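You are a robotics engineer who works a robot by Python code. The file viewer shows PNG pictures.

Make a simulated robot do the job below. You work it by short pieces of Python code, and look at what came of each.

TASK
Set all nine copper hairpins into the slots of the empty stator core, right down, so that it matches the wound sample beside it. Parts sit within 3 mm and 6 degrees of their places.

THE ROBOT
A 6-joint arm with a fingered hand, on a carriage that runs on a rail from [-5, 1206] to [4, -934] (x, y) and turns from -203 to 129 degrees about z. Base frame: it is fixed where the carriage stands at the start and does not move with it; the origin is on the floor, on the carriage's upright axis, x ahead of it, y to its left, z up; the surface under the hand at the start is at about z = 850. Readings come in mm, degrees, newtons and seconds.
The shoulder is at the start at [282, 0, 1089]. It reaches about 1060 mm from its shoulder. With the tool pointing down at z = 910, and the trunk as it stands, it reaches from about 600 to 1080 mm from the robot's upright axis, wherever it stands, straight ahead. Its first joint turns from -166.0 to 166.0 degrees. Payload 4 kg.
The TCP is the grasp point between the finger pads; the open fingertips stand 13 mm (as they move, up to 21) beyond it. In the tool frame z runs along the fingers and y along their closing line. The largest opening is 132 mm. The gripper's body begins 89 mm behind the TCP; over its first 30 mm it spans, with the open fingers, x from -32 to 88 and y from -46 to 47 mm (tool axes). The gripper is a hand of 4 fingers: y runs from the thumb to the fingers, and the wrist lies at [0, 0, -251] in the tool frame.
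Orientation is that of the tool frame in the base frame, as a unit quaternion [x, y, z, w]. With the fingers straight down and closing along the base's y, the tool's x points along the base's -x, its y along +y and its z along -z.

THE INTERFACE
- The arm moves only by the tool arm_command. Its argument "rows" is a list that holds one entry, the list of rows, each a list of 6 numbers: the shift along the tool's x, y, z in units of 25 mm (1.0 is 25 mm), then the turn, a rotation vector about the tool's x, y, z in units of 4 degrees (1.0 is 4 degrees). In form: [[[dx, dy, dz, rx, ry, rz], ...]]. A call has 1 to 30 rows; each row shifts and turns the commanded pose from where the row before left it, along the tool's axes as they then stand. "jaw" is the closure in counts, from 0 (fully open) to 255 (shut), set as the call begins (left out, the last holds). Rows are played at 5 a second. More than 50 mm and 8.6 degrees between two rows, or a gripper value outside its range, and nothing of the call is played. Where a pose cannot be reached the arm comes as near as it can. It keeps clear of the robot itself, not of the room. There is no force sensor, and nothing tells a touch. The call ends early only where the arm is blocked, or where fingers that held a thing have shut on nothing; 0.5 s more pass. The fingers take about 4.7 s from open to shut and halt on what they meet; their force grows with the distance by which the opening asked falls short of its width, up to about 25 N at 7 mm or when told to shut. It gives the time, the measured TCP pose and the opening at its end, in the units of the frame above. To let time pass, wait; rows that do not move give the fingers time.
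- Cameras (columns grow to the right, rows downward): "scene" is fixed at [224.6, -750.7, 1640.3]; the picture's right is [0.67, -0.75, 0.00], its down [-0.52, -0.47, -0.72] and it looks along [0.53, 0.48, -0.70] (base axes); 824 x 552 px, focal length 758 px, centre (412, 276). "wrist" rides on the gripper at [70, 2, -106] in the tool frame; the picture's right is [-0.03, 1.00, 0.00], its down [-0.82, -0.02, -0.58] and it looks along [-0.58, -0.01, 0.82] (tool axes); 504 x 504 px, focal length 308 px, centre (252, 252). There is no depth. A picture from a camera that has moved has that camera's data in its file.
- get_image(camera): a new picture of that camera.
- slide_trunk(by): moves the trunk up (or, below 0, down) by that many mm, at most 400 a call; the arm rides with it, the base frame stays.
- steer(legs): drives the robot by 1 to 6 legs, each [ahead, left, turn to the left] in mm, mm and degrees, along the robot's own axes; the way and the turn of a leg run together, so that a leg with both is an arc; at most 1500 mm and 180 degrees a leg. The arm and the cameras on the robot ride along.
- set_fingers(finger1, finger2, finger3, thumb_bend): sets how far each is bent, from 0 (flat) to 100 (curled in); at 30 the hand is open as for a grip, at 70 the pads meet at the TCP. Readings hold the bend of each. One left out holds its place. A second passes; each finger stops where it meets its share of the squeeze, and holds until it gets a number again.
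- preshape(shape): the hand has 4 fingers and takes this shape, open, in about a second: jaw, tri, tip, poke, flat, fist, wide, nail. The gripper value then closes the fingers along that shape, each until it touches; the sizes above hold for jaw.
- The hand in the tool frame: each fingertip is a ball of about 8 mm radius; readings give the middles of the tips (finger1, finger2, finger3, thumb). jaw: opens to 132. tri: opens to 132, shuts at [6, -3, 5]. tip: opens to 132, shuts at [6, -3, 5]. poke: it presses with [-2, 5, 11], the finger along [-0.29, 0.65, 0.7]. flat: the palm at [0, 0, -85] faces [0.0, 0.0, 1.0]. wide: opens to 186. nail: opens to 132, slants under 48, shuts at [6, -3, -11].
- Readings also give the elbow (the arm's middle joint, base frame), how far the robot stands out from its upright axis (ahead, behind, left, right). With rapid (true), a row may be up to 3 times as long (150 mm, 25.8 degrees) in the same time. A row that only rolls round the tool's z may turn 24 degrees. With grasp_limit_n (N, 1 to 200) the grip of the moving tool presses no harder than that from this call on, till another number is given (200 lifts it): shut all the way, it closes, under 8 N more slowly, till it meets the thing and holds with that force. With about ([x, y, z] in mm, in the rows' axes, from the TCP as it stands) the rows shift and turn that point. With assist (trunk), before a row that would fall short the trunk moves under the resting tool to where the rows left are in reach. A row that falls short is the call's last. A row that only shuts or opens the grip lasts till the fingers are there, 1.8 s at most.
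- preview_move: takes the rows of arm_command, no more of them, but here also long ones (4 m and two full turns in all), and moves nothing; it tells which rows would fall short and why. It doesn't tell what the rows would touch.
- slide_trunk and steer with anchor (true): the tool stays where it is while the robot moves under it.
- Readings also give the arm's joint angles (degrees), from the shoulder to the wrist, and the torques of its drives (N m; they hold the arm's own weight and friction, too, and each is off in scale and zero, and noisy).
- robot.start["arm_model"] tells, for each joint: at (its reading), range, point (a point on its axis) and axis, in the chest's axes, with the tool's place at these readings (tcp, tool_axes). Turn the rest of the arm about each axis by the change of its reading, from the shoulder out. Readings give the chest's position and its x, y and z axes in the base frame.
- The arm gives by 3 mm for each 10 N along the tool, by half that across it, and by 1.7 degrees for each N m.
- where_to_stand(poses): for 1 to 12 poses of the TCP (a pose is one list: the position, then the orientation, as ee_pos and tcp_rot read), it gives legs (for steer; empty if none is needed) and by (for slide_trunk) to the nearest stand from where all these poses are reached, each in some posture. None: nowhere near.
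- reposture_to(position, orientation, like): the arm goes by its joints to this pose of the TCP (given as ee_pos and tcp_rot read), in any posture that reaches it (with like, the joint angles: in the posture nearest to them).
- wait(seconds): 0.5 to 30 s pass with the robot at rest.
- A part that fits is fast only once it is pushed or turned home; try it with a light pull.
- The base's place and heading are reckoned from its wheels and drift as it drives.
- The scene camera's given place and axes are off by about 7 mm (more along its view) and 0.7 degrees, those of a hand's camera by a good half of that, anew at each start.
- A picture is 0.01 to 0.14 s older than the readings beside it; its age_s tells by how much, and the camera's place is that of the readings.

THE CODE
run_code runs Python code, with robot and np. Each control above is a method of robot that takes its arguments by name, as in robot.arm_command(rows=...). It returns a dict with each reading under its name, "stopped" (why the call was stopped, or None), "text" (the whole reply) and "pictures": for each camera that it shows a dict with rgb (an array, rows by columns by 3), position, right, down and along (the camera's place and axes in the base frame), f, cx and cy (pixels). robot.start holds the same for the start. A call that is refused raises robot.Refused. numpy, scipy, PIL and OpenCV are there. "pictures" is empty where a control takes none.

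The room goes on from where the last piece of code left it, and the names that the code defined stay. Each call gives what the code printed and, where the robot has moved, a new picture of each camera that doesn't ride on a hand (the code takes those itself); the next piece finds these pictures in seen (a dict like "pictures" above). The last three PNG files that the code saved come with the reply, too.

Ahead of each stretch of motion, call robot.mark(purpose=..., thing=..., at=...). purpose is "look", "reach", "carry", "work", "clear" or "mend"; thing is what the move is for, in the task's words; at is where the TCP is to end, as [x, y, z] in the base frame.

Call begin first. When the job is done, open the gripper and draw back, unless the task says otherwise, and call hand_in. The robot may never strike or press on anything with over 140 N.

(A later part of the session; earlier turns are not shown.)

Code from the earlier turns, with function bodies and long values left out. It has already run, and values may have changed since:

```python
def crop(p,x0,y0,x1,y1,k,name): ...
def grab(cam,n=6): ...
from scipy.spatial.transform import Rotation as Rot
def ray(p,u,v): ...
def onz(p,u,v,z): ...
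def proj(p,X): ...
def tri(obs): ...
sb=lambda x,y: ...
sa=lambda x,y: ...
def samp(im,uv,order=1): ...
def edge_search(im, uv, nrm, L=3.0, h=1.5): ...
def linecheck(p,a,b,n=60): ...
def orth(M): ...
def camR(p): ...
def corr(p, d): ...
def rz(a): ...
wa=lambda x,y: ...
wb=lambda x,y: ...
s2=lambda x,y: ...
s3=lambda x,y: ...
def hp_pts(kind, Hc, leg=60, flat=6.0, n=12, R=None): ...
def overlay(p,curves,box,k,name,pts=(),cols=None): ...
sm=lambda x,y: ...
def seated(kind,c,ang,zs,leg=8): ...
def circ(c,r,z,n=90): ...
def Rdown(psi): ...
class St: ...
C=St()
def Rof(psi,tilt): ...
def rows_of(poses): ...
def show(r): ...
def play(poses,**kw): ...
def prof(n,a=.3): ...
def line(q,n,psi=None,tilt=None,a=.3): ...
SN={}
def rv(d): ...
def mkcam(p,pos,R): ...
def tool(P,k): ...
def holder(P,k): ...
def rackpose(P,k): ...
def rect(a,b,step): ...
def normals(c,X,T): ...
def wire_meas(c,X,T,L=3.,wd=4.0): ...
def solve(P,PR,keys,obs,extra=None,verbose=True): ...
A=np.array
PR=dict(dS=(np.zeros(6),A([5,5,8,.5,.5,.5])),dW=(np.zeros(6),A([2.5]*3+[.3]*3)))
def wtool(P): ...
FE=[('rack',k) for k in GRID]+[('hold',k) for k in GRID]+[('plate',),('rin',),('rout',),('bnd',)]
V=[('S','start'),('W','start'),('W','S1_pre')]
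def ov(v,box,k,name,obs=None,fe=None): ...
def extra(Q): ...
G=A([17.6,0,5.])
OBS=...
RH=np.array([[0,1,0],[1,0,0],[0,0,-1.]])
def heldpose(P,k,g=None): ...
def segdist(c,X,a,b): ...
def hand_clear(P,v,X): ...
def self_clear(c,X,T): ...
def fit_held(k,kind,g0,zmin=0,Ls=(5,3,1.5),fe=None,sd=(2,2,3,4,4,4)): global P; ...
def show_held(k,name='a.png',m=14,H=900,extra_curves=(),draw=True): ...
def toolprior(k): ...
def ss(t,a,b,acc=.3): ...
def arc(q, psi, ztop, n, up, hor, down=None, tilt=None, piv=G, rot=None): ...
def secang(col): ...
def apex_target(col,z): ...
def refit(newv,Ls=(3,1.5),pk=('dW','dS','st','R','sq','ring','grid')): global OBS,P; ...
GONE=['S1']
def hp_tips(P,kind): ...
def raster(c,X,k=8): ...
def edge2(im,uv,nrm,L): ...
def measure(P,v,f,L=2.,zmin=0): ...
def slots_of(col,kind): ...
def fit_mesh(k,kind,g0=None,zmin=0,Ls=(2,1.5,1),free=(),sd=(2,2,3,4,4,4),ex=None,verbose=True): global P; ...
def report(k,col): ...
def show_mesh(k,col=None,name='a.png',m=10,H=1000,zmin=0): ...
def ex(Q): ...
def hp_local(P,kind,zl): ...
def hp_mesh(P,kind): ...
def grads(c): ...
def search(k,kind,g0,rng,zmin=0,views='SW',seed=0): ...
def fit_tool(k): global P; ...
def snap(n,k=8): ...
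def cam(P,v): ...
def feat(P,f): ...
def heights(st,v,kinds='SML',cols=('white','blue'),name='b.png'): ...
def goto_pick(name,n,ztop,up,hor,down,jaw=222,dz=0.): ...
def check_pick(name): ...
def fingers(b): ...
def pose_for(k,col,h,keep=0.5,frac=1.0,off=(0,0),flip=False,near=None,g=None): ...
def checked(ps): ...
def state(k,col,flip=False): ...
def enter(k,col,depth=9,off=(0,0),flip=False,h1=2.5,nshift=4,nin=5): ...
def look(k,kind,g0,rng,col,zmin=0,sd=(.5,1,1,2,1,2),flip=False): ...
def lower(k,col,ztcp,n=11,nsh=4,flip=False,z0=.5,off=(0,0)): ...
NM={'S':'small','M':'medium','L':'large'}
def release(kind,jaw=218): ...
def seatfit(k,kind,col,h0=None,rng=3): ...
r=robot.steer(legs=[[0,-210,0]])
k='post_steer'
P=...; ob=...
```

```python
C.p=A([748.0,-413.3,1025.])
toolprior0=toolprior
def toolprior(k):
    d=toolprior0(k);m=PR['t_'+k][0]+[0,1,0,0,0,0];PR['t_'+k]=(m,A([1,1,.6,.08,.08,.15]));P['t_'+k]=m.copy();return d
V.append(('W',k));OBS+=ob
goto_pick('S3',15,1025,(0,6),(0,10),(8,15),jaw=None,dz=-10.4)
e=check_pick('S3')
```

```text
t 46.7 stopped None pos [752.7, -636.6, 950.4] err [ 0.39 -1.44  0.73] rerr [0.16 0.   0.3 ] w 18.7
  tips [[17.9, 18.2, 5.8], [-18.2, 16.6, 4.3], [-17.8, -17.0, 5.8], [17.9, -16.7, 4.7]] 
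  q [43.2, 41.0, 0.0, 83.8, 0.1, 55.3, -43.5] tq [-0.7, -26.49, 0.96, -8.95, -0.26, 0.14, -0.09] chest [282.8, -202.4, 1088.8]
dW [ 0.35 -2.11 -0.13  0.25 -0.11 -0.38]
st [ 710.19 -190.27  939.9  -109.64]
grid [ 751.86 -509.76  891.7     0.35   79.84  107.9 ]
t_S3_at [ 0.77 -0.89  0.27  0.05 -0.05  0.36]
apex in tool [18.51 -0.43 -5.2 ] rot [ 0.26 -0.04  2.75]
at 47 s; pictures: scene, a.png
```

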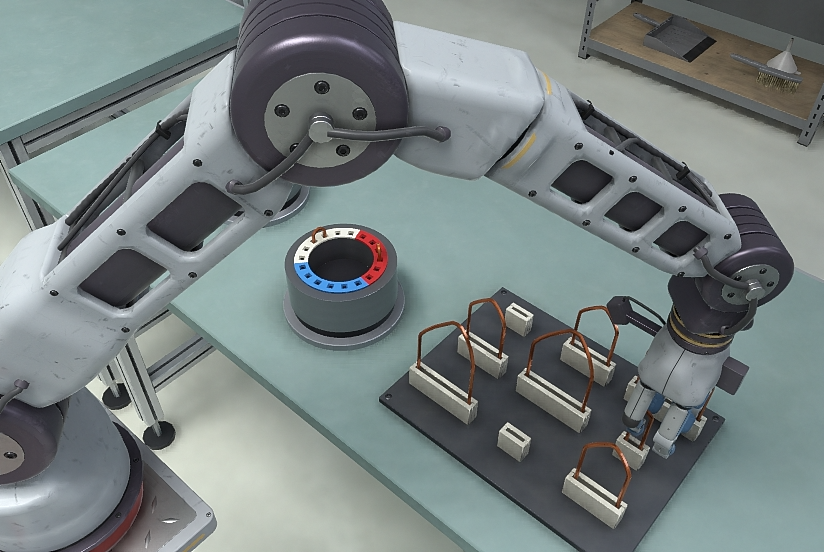

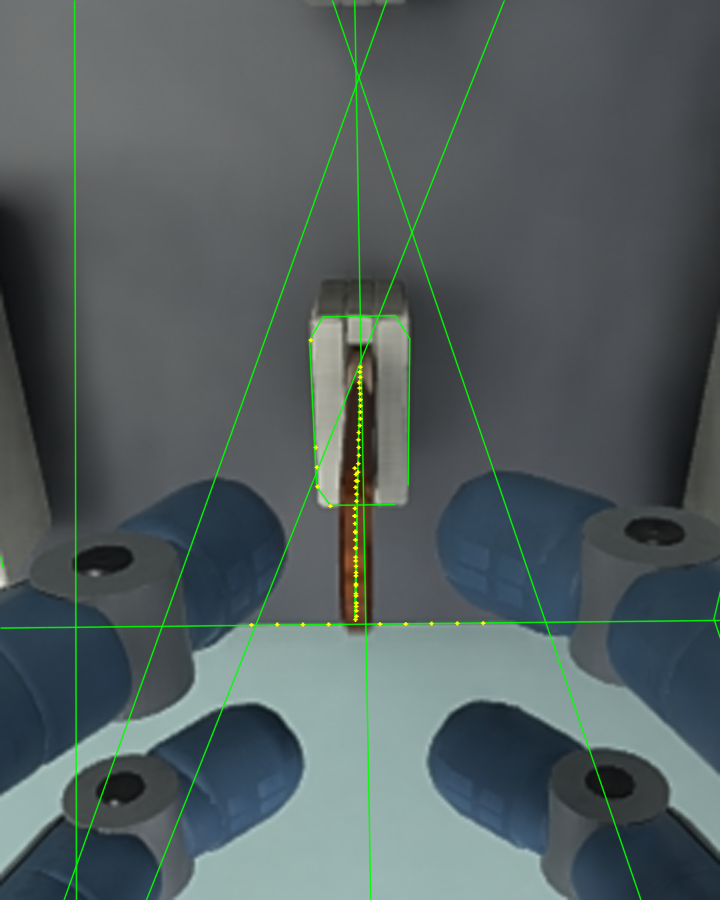

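```python
r=fingers(74);GONE.append('S3')
k='S3_grip';a=look(k,'S',[18,.5,-5,0,0,0],(1,2,3,2,2,4),None,zmin=893);crop(a['W'],190,140,310,300,6,'b.png')
```

```text
t 48.0 stopped None pos [753.4, -636.1, 949.2] err [ 1.09 -0.94 -0.47] rerr [0.16 0.   0.3 ] w 0.0
  tips [[17.6, 6.0, 3.2], [-18.2, 5.4, 2.8], [-16.9, -6.8, 2.9], [17.3, -2.8, 3.8]] 
  q [43.1, 40.9, 0.0, 83.9, 0.1, 55.2, -43.4] tq [-1.26, -26.41, 0.56, -9.23, -0.25, 0.11, -0.03] chest [282.8, -202.4, 1088.8]
  bend [71.0, 71.0, 71.0, 72.0]
tool [ 0.72 -0.37  0.19  0.11 -0.08  0.35]
search [18.1   1.57 -5.04  0.44  0.14 -0.72] score 0.58
g [18.11  1.56 -5.17  1.    0.07  0.55]
at 48 s; pictures: scene, a.png, b.png
```

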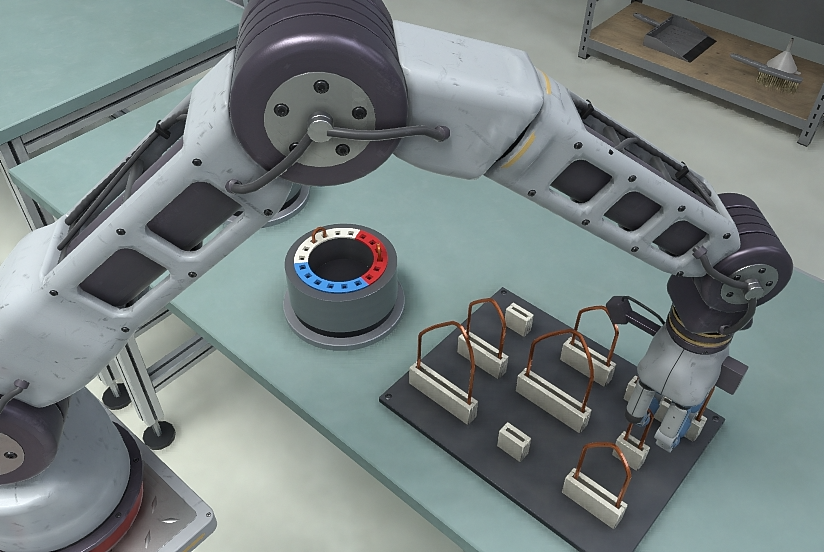

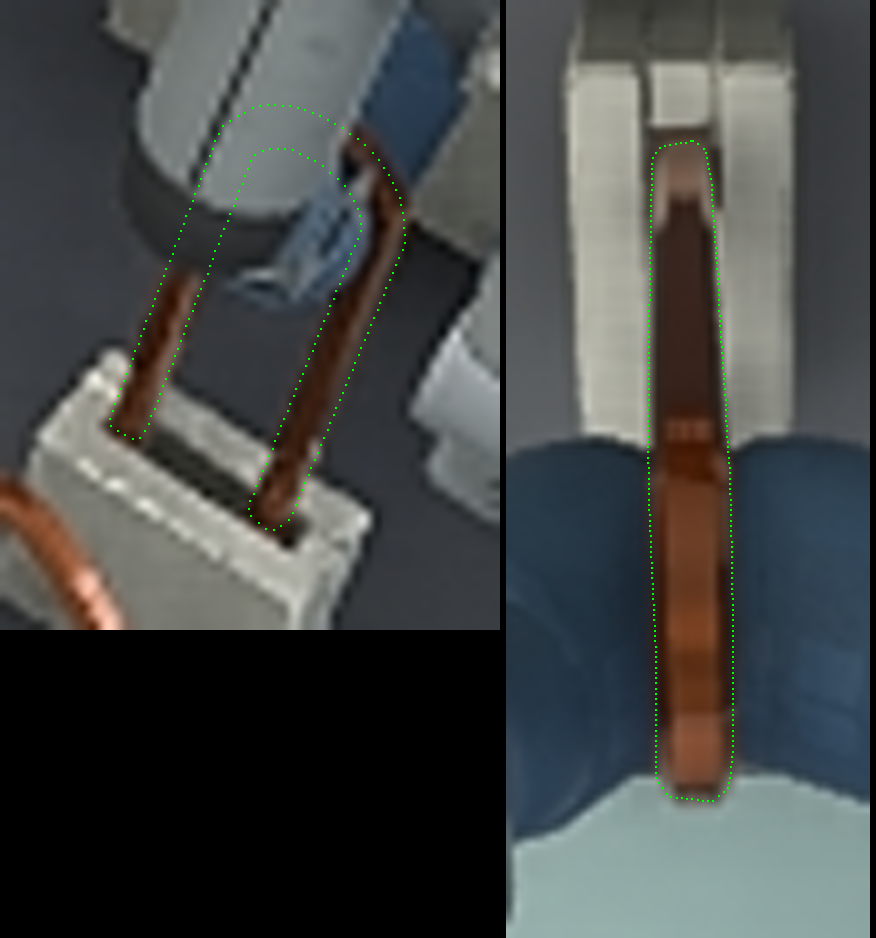

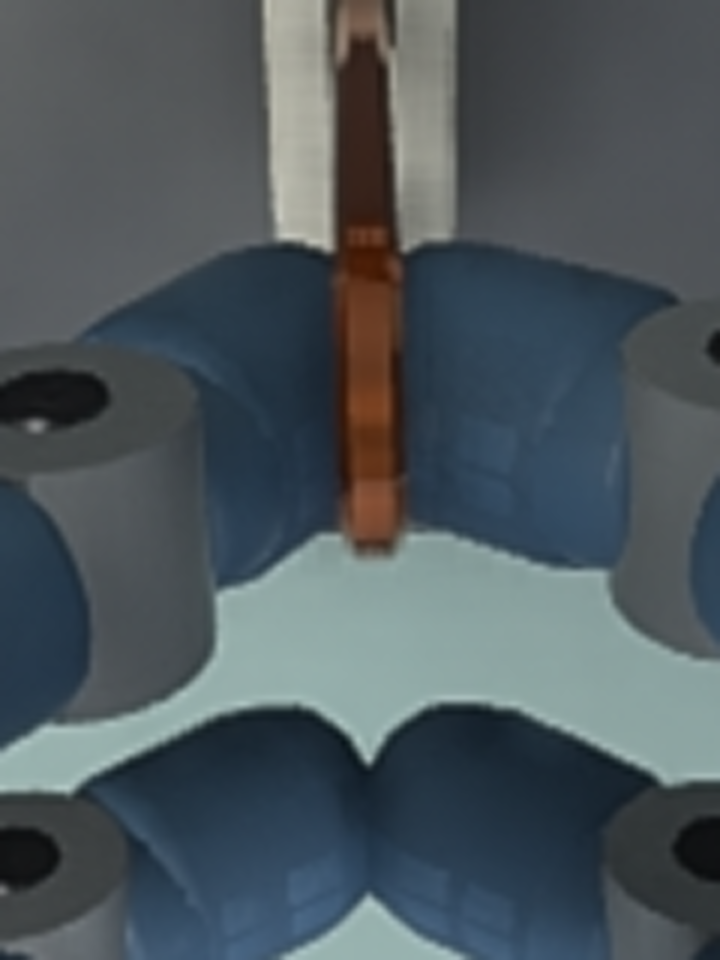

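```python
p,psi,tl=pose_for(k,'blue',7,keep=0,frac=0,g=[18,1.5,-5,0.5,0,0],near=-70);print(p,psi,tl)
ps=arc(p,psi,1095,30,(0,10),(7,28),(23,30),tilt=tl,rot=(4,30))
print(A([q+Rof(s,t)@[18,0,88] for q,s,t in ps]).round(0)[2:26].T,abs(A(rows_of(ps))).max(0))
robot.mark(purpose='carry',thing='small copper hairpin',at=[p[0],p[1],955.5])
```

```text
[ 655.83 -191.25 1034.7 ] -69.64113915920238 [ 0.  0. -0.]
[[ 752.  752.  752.  752.  752.  752.  750.  748.  745.  740.  735.  729.  723.  717.  711.  704.  698.  692.  686.  680.  674.  670.  667.  664.]
 [-617. -617. -617. -617. -617. -615. -608. -597. -582. -562. -538. -510. -482. -454. -427. -399. -371. -343. -315. -288. -263. -243. -228. -217.]
 [ 893.  914.  934.  955.  976.  993. 1004. 1007. 1007. 1007. 1007. 1007. 1007. 1007. 1007. 1007. 1007. 1007. 1007. 1007. 1007. 1004.  995.  983.]] [0.71 1.25 0.83 0.   0.   2.2 ]
at 48 s; pictures: none, as the robot has not moved
```

```python
ps=arc(p,psi,1095,30,(0,10),(7,28),(23,30),tilt=tl,rot=(3,30))
r=play(checked(ps))
k0=k;k='S3_hov';a=look(k,'S',P['g_'+k0],(1,3.5,2,6,3,5),'blue')
```

```text
t 54.5 stopped None pos [655.2, -192.1, 1036.5] err [-0.63 -0.85  1.8 ] rerr [ 0.25 -0.04  0.  ] w 0.0
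  tips [[17.6, 6.0, 3.2], [-18.2, 5.4, 2.8], [-16.9, -6.8, 2.9], [18.1, -5.0, 4.5]] 
  q [-0.9, 3.6, 0.0, 128.3, 0.4, 48.1, 160.8] tq [-1.25, -11.78, 0.55, -8.65, -0.43, 0.05, -0.05] chest [282.8, -202.3, 1088.8]
tool [-1.13 -0.9   1.82  0.23 -0.04  0.02]
search [19.08  2.28 -6.96 -3.48  0.61  2.03] score 0.56
g [19.2   2.63 -7.29 -2.91  0.53  1.76]
tip mid - slots (rad,tan,z) [ 7.85  2.19 11.09] yaw to add 1.72 leg axis up (rad,tan) deg [-2.8  -0.27]
at 56 s; pictures: scene, a.png
```

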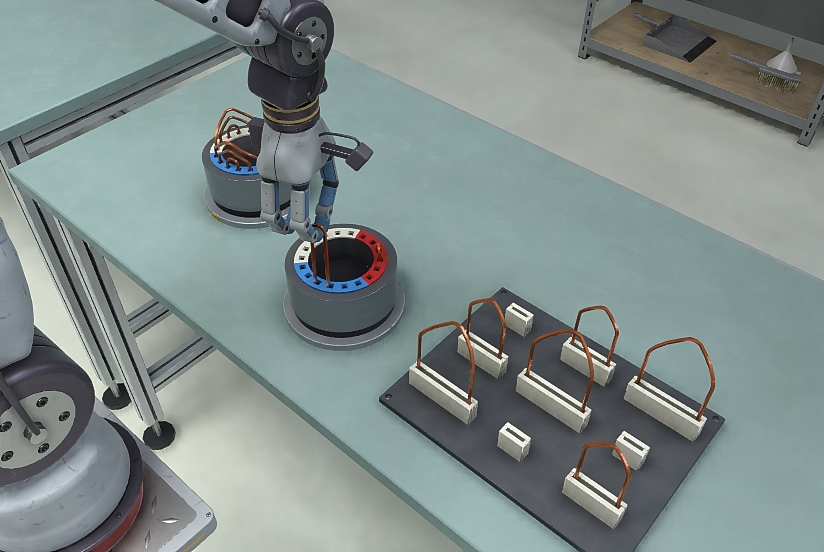

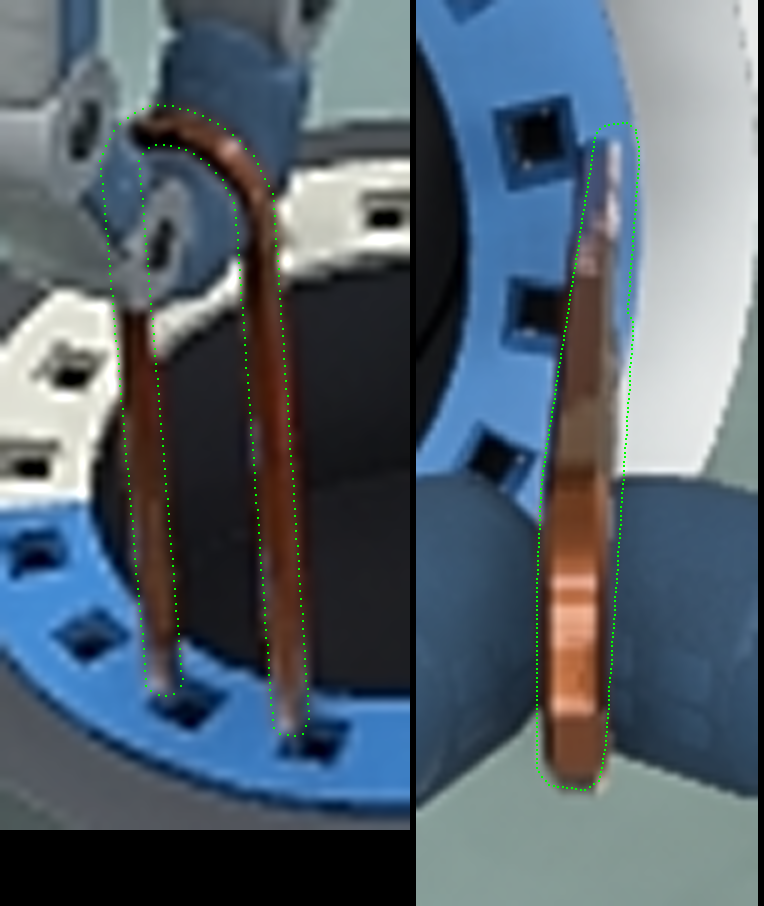

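```python
def panel(k,col,m=10,H=1000,zmin=0):
    out={};x0=0;kind=SN[k]['kind']
    for t in 'SW':
        c=cam(P,(t,k));X=feat(P,('mesh',kind,k,k))[0];Xv=X[X[:,2]>zmin];uv=proj(c,Xv if col is None else np.vstack([Xv,slots_of(col,kind)]));mm=m*(2 if t=='W' else 1);lo=np.maximum(uv.min(0)-mm,0).astype(int);hi=(uv.max(0)+mm).astype(int)
        kk=max(2,min(10,int(H/(hi[1]-lo[1])),int(800/(hi[0]-lo[0]))));out[t]=(lambda x,y,lo=lo,kk=kk,x0=x0:lo+A([x-x0,y])/kk);x0+=(hi[0]-lo[0])*kk+6
    return out
pn=panel(k,'blue',zmin=-1);wt=pn['W'](603,140);print(wt)
def ex(Q):
    p,R=heldpose(Q,k);tp=hp_tips(Q,'S');return (proj(cam(Q,('W',k)),p+R@(tp[0]+[0,2,0]))-wt)/.15
def summary(k,col,zmin=0):
    print('g',P['g_'+k]);tm,sl,dy,p,R=state(k,col);Rs=rz(secang(col));print('tip mid - slots (rad,tan,z)',(tm-sl)@Rs,'yaw to add %.2f'%dy,'leg axis up (rad,tan) deg',np.degrees((R[:,2]@Rs)[:2]));show_mesh(k,col,zmin=zmin-1)
fit_mesh(k,'S',[18.3,2.8,-5.5,-2.2,0,0],Ls=(1.2,1,1),ex=ex,sd=(.5,1,1,2,1,2));summary(k,'blue');crop(SN[k]['W'],235,105,285,175,14,'b.png')
```

```text
[260.17 124.33]
t_S3_hov [-1.01 -1.02  1.89  0.28  0.02  0.05] +- [0.12 0.12 0.16 0.07 0.07 0.04]
g_S3_hov [19.39  2.9  -6.76 -1.82 -0.52  0.99] +- [0.2  0.06 0.32 0.06 0.12 0.28]
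(('S', 'S3_hov'), 'mesh') 123 med -0.15 mad 0.29
(('W', 'S3_hov'), 'mesh') 86 med 0.06 mad 0.23
(('W', 'S3_hov'), 'rin') 36 med 0.04 mad 0.05
(('W', 'S3_hov'), 'rout') 43 med -0.02 mad 0.08
(('W', 'S3_hov'), 'bnd') 18 med -0.02 mad 0.28
(('W', 'S3_hov'), 'sq') 119 med -0.01 mad 0.09
g [19.39  2.9  -6.76 -1.82 -0.52  0.99]
tip mid - slots (rad,tan,z) [ 6.33  0.75 10.58] yaw to add 0.94 leg axis up (rad,tan) deg [-1.74  0.79]
at 56 s; pictures: a.png, b.png
```

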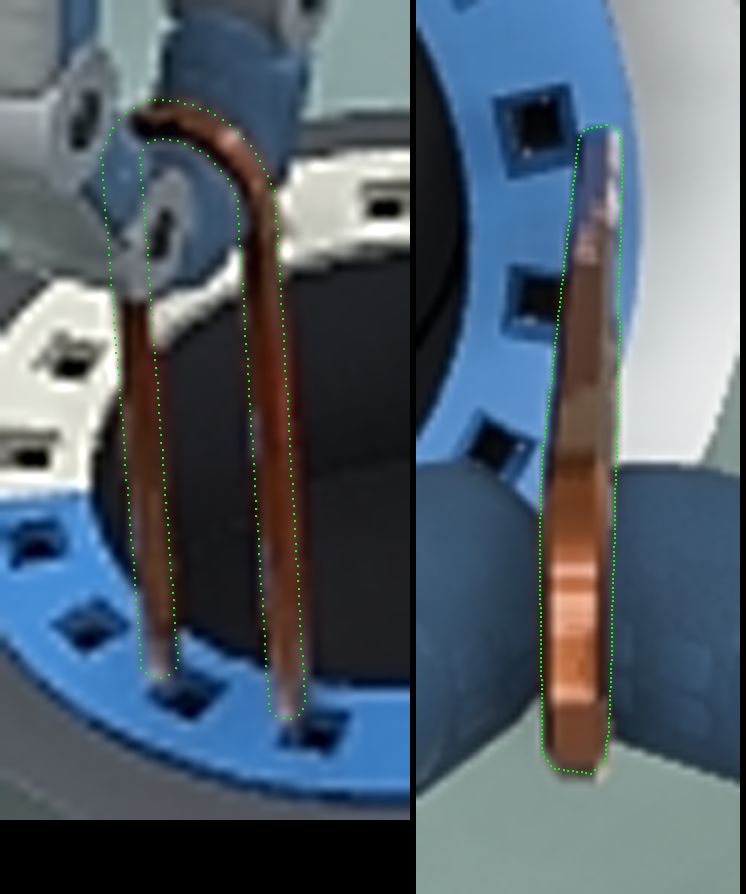

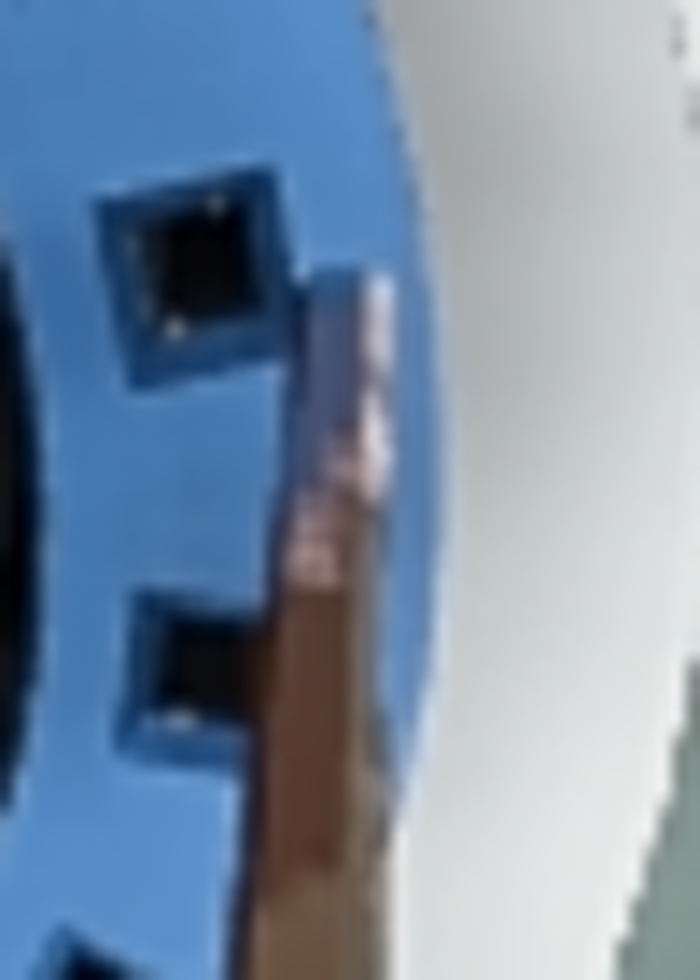

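```python
r=enter(k,'blue',depth=None,nshift=5,h1=2.5)
k0=k;k='S3_al';a=look(k,'S',P['g_'+k0],(.7,1,1,2.5,1.5,2),'blue');crop(a['W'],230,105,280,175,14,'b.png')
```

```text
t 56.9 stopped None pos [661.4, -188.5, 1029.5] err [ 0.21 -0.13  2.88] rerr [0.32 0.06 0.14] w 0.0
  tips [[17.6, 6.0, 3.2], [-18.2, 5.4, 2.8], [-16.9, -6.8, 2.9], [18.1, -5.0, 4.5]] 
  q [-1.4, 5.0, 0.0, 128.0, 0.4, 47.1, 160.2] tq [-0.42, -11.56, 0.71, -8.35, -0.23, 0.11, -0.12] chest [282.9, -202.4, 1088.8]
tool [-0.76 -0.23  2.89  0.23  0.07  0.06]
search [19.42  3.05 -6.98 -1.53 -0.7   0.88] score 0.55
g [19.3   2.94 -6.64 -1.67 -0.51  0.97]
tip mid - slots (rad,tan,z) [-0.63 -0.69  3.41] yaw to add -0.02 leg axis up (rad,tan) deg [-1.67  0.73]
at 57 s; pictures: scene, a.png, b.png
```

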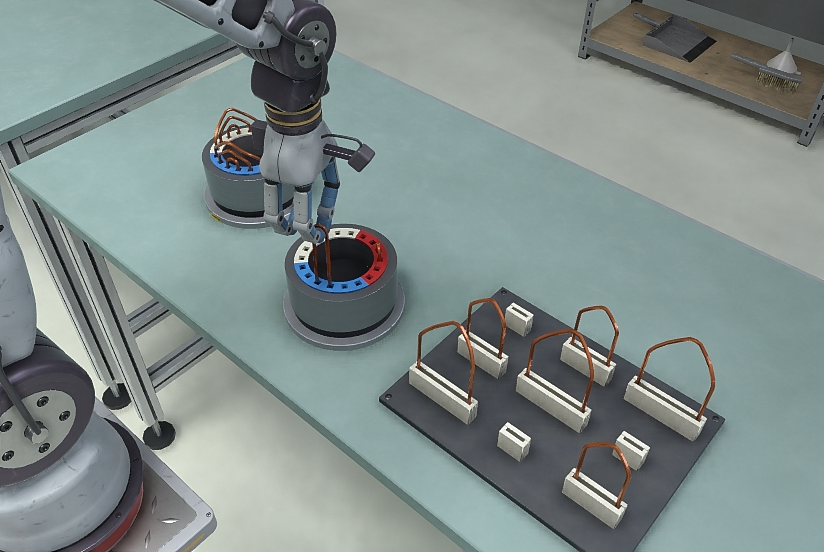

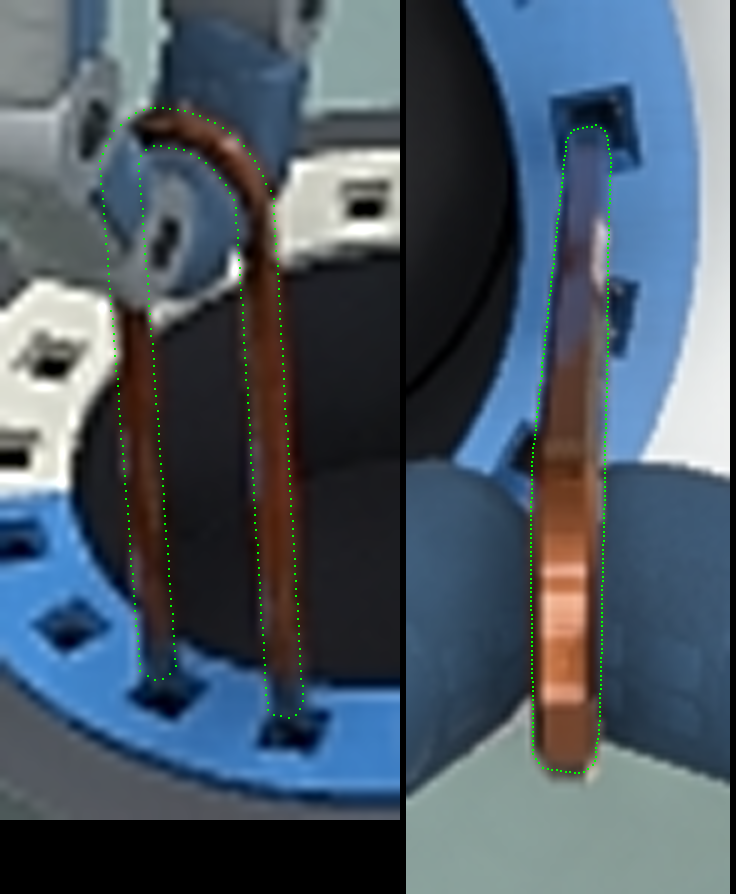

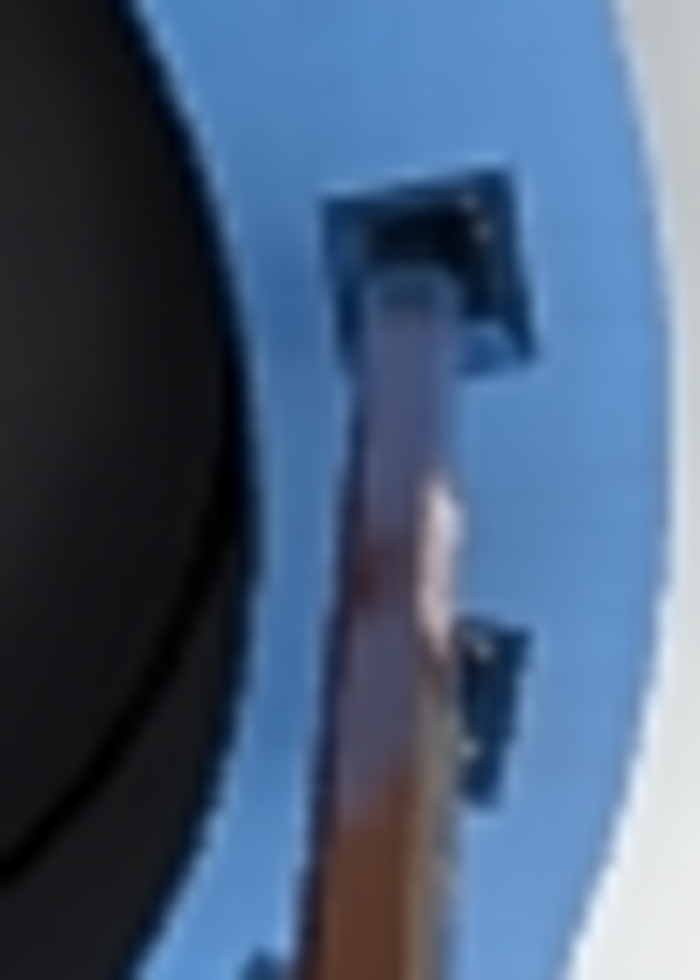

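```python
def dip(k,col,depth=10,gain=.8,off=(0,0),n=6):
    tm,sl,dy,p,R=state(k,col);d=(sl-tm)*gain+rz(secang(col))@[off[0],off[1],0];h=(tm-sl)[2];d[2]=0;piv=C.R.T@(tm-tool(P,k)[0]);ps=[]
    for i in range(1,n+1):
        s=float(ss(i,0,2,.45));psi=C.psi+dy*s;z=(h+depth)*(i/n)**1.7;ps.append((C.p+C.R@piv-Rof(psi,C.tilt)@piv+d*s-[0,0,z],psi,C.tilt))
    return play(ps)
r=dip(k,'blue')
k0=k;k='S3_in';a=look(k,'S',P['g_'+k0]+[0,0,-3,0,0,0],(1,2,8,3,2,3),'blue',zmin=941)
```

```text
t 58.8 stopped None pos [659.3, -190.4, 1015.2] err [-1.61 -1.34  1.99] rerr [ 0.41 -0.    0.07] w 0.0
  tips [[17.6, 6.0, 3.2], [-18.2, 5.4, 2.8], [-16.9, -6.8, 2.9], [18.1, -5.0, 4.5]] 
  q [-1.2, 6.2, 0.0, 129.2, 0.5, 44.7, 160.0] tq [-1.25, -11.96, 1.14, -8.04, -0.37, 0.02, -0.05] chest [282.8, -202.4, 1088.8]
tool [-1.36 -1.19  2.08  0.28  0.01  0.09]
search [19.39  3.05 -7.06 -1.43 -0.78  0.46] score 0.55
g [19.48  2.95 -7.05 -1.42 -0.82  0.7 ]
tip mid - slots (rad,tan,z) [  0.27   0.19 -10.41] yaw to add -0.31 leg axis up (rad,tan) deg [-1.35  1.07]
at 59 s; pictures: scene, a.png
```

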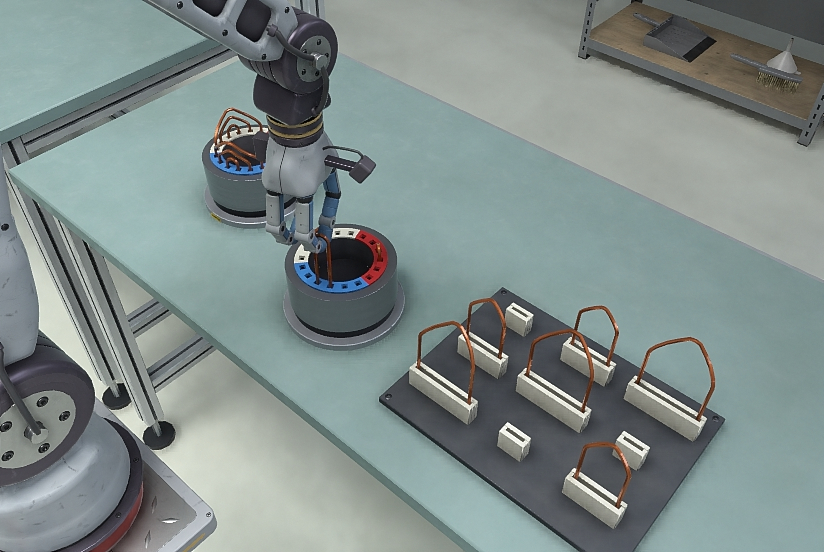

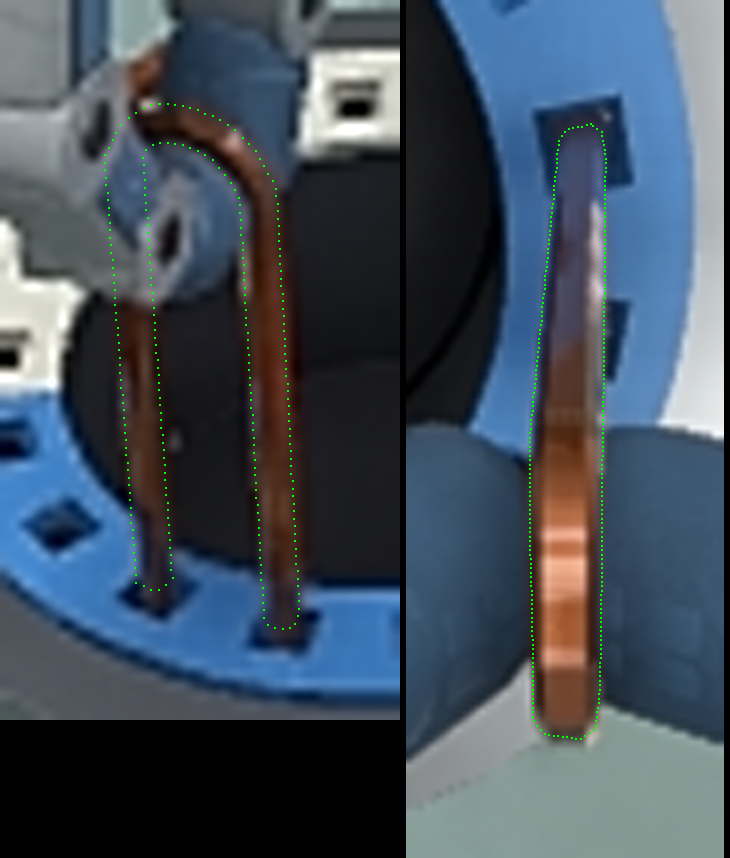

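```python
r=lower(k,'blue',954.5)
if r['stopped'] is None:
    release('S');seatfit('S3_rel','S','blue')
```

```text
shift [-2.25  1.07  0.  ]
t 61.2 stopped None pos [659.0, -189.2, 955.9] err [ 0.34 -1.21  1.4 ] rerr [0.32 0.06 0.07] w 0.0
  tips [[18.5, 7.5, 3.1], [-18.2, 5.4, 2.8], [-16.9, -6.8, 2.9], [18.1, -5.0, 4.5]] 
  q [-1.4, 12.3, 0.0, 133.0, 0.6, 34.8, 160.1] tq [-0.76, -14.14, 0.92, -6.82, -0.16, -0.07, -0.15] chest [282.9, -202.4, 1088.8]
t 61.9 stopped None pos [659.0, -189.1, 956.2] err [ 0.34 -1.11  1.7 ] rerr [0.32 0.06 0.07] w 19.8
  tips [[17.9, 16.6, 5.5], [-18.1, 17.4, 5.7], [-17.9, -16.3, 5.3], [18.2, -17.0, 4.9]] 
  q [-1.4, 12.3, 0.0, 133.0, 0.6, 34.8, 160.1] tq [-0.87, -13.6, 0.93, -7.36, -0.32, 0.07, -0.06] chest [282.8, -202.4, 1088.8]
search [20.15  3.54 -0.54 -0.09  0.31  1.1 ] score 0.52
apex over the core [-0.42  0.7  17.56]
at 62 s; pictures: scene, a.png
```

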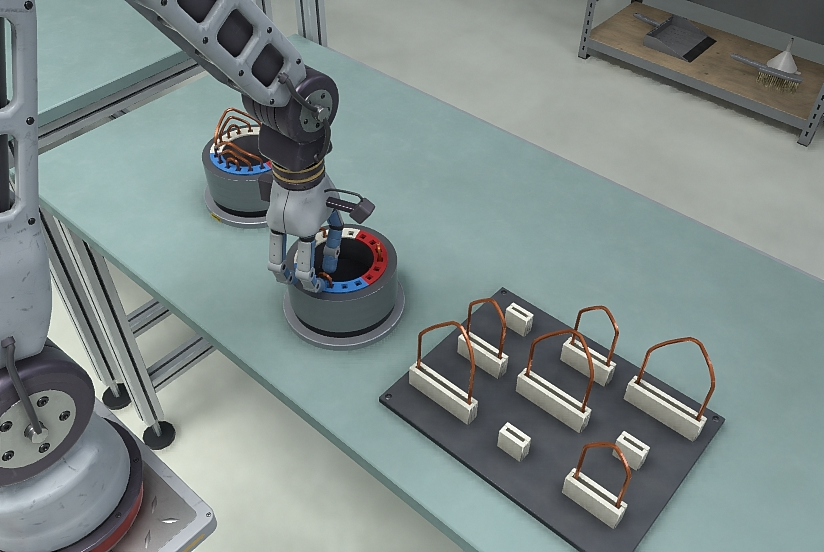

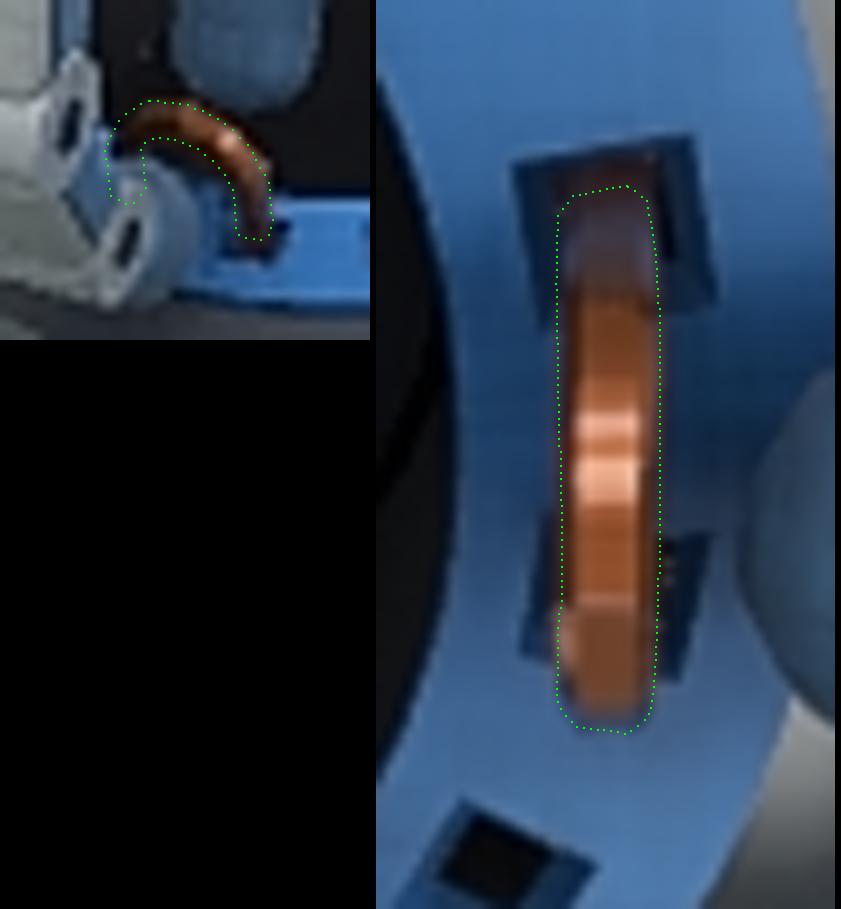

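```python
def clearance(kind,g,yb=4.8,zb=3.6,beta=52):
    X,_=hp_local(P,kind,np.arange(0.5,20,1.));t=np.linspace(0,len(X)-1,600);X=np.stack([np.interp(t,np.arange(len(X)),X[:,i]) for i in range(3)],1)@(rv(A(g[3:],float))@RH).T+g[:3];o=[]
    for s in (1,-1):
        a=A([17.6,s*yb,zb]);u=A([0,s*np.sin(np.radians(beta)),-np.cos(np.radians(beta))]);w=np.clip((X-a)@u,0,20);o.append(np.linalg.norm(X-a-w[:,None]*u,axis=1).min()-10)
    return A(o)
for z in (-18,-20,-21,-22,-23): print('M',z,clearance('M',A([0,6.5,z,0,0,0])))
for z in (-16,-18,-19,-20,-21): print('L',z,clearance('L',A([0,5,z,0,0,0])))
def goto_pick2(name,g,n,ztop,up,hor,down,rot=None,jaw=206):
    ap,Rh=rackpose(P,name);psi=90+P['grid'][3]-.3;tg=ap-Rdown(psi)@A(g,float)-[.7,-.7,.3]
    robot.mark(purpose='reach',thing=NM[name[0]]+' copper hairpin',at=tg.tolist())
    ps=arc(tg,psi,ztop,n,up,hor,down,tilt=[0,0,0],rot=rot,piv=np.zeros(3));return play(checked(ps),jaw=jaw)
def check_pick(name):
    k=name+'_at';a=snap(k);fit_tool(k);refit([('W',k)],(2,1.5),pk=('dW','st','grid'))
    p,R=tool(P,k);ap,Rh=rackpose(P,name)
    e=R.T@(ap-p);ro=np.degrees(Rot.from_matrix(R.T@Rh@RH.T).as_rotvec());print('apex in tool',e,'rot',ro);ov(('W',k),(130,20,370,350),3,'a.png',fe=[('hold',name),('rack',name)]);return np.r_[e,ro]
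goto_pick2('M3',[0,6.8,-22],29,1022,(0,6),(3,23),(21,29),rot=(1.5,25.5)) if False else None
ap,Rh=rackpose(P,'M3');ps=arc(ap-Rdown(90)@[0,6.8,-22],90,1022,34,(0,6),(3,28),(26,34),rot=(2,30),piv=np.zeros(3));print(abs(A(rows_of(ps))).max(0))
```

```text
M -18 [-1.67 -0.86]
M -20 [-0.27 -0.55]
M -21 [-0.08 -0.55]
M -22 [-0.08 -0.55]
M -23 [-0.08 -0.55]
L -16 [-2.22 -1.87]
L -18 [-0.72 -0.77]
L -19 [ 0.03 -0.19]
L -20 [0.78 0.38]
L -21 [1.53 0.94]
[0.64 0.98 0.64 0.   0.   2.02]
at 62 s; pictures: none, as the robot has not moved
```

```python
def arc(q,psi,ztop,n,up,hor,down=None,tilt=None,piv=G,rot=None):
    q=A(q,float);tilt=C.tilt if tilt is None else A(tilt,float);a0=C.p+C.R@piv;a1=q+Rof(psi,tilt)@piv;out=[]
    for i in range(1,n+1):
        s=float(ss(i,*hor));sr=float(ss(i,*rot,.15)) if rot else s;ps=C.psi+(psi-C.psi)*sr;tl=C.tilt+(tilt-C.tilt)*s;p=a0+(a1-a0)*s-Rof(ps,tl)@piv
        p[2]=C.p[2]+(ztop-C.p[2])*float(ss(i,*up))+((q[2]-ztop)*float(ss(i,*down)) if down else 0);out.append((p,ps,tl))
    return out
goto_pick2('M3',[0,7.2,-21.5],30,1022,(0,6),(3,24),(22,30),rot=(2,24.5))
e=check_pick('M3');crop(SN['M3_at']['S'],540,390,680,535,7,'b.png')
```

```text
t 68.2 stopped None pos [674.2, -618.9, 949.6] err [ 1.34 -1.49  1.53] rerr [ 0.49 -0.16  0.27] w 25.9
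  tips [[18.2, 21.3, 4.1], [-18.8, 21.4, 5.7], [-17.3, -19.9, 4.2], [17.4, -20.5, 5.2]] 
  q [47.3, 33.2, 0.0, 98.8, 0.6, 48.2, -47.6] tq [-0.78, -23.65, 0.73, -8.36, -0.33, 0.08, -0.07] chest [282.9, -202.4, 1088.8]
dW [ 0.36 -2.13 -0.1   0.25 -0.11 -0.36]
st [ 710.22 -190.26  939.92 -109.66]
grid [ 751.78 -509.75  891.69    0.33   79.83  107.91]
t_M3_at [ 1.79 -0.56  1.23  0.25 -0.25  0.21]
apex in tool [ -0.1    6.22 -20.63] rot [ 0.98 -0.17 -0.07]
at 68 s; pictures: scene, a.png, b.png
```

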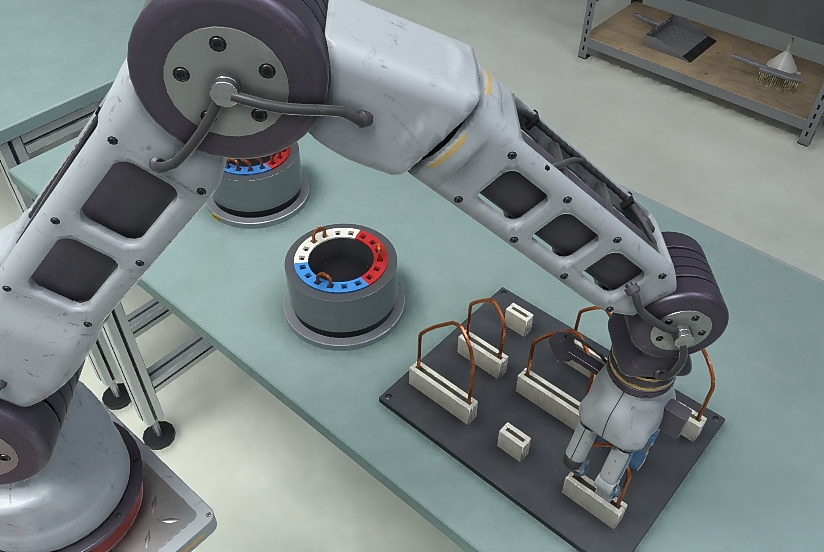

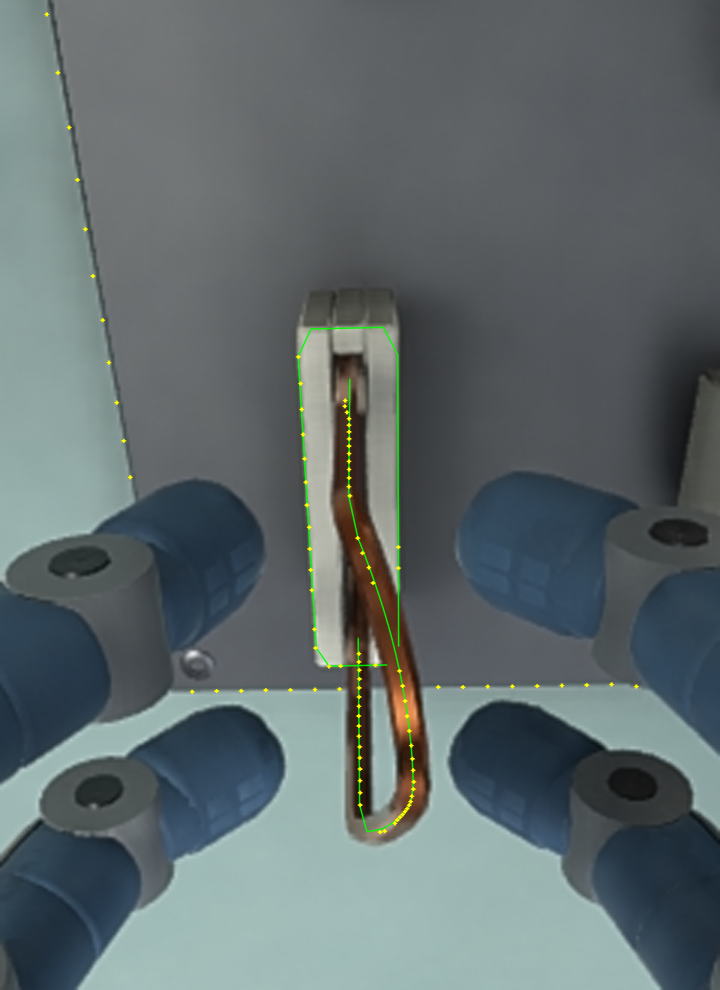

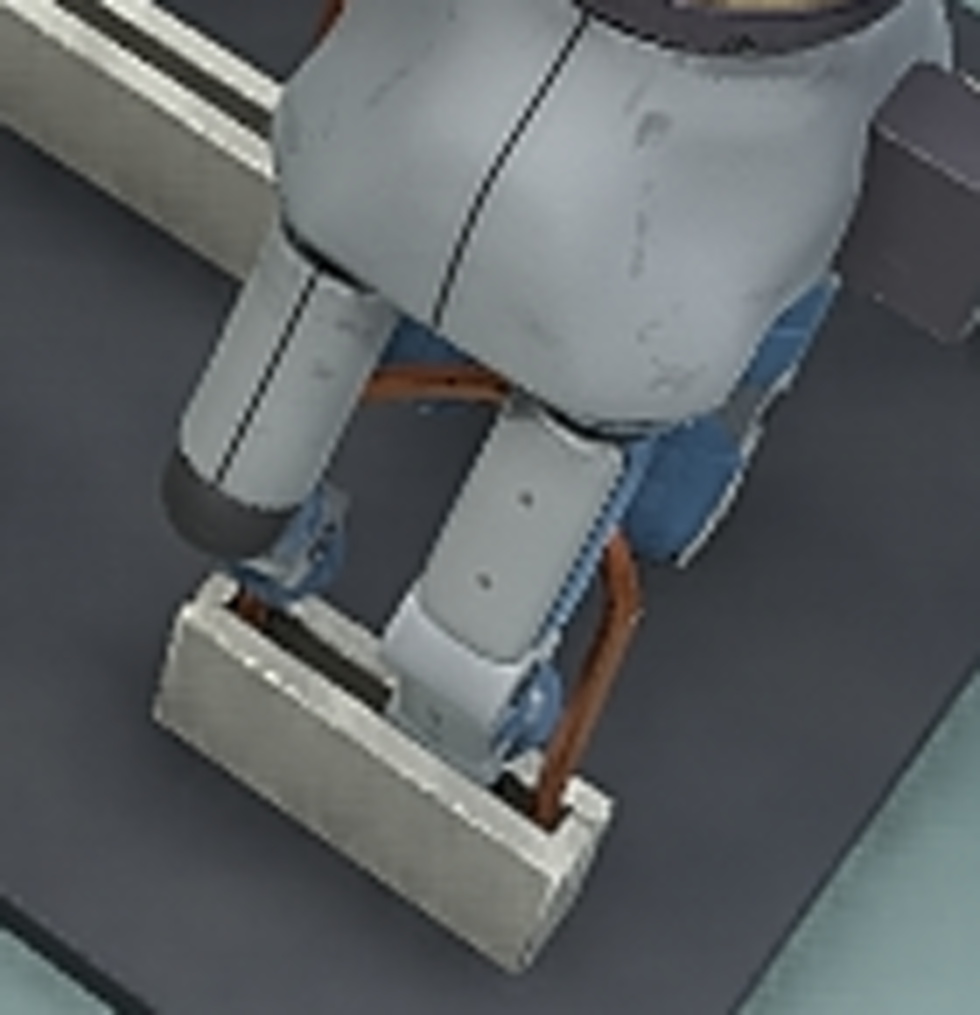

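```python
r=fingers(73);GONE.append('M3')
k='M3_grip';a=look(k,'M',e,(1.5,2,4,2,2,3),None,zmin=893)
```

```text
t 69.5 stopped None pos [673.9, -618.5, 949.5] err [ 1.04 -1.09  1.43] rerr [ 0.41 -0.24  0.43] w 0.0
  tips [[17.6, 7.4, 3.9], [-18.1, 4.1, 2.5], [-18.2, -3.5, 2.6], [18.0, -4.9, 4.4]] 
  q [47.4, 33.2, 0.0, 98.8, 0.6, 48.2, -47.6] tq [-1.27, -23.6, 1.01, -9.17, -0.13, -0.09, -0.07] chest [282.8, -202.3, 1088.8]
  bend [71.0, 72.0, 72.0, 71.0]
tool [ 1.53 -0.47  0.95  0.29 -0.22  0.32]
search [ -0.17   7.51 -20.3    2.15  -0.57  -0.27] score 0.57
g [  0.03   7.51 -20.42   2.17  -0.68  -0.76]
at 69 s; pictures: scene, a.png
```

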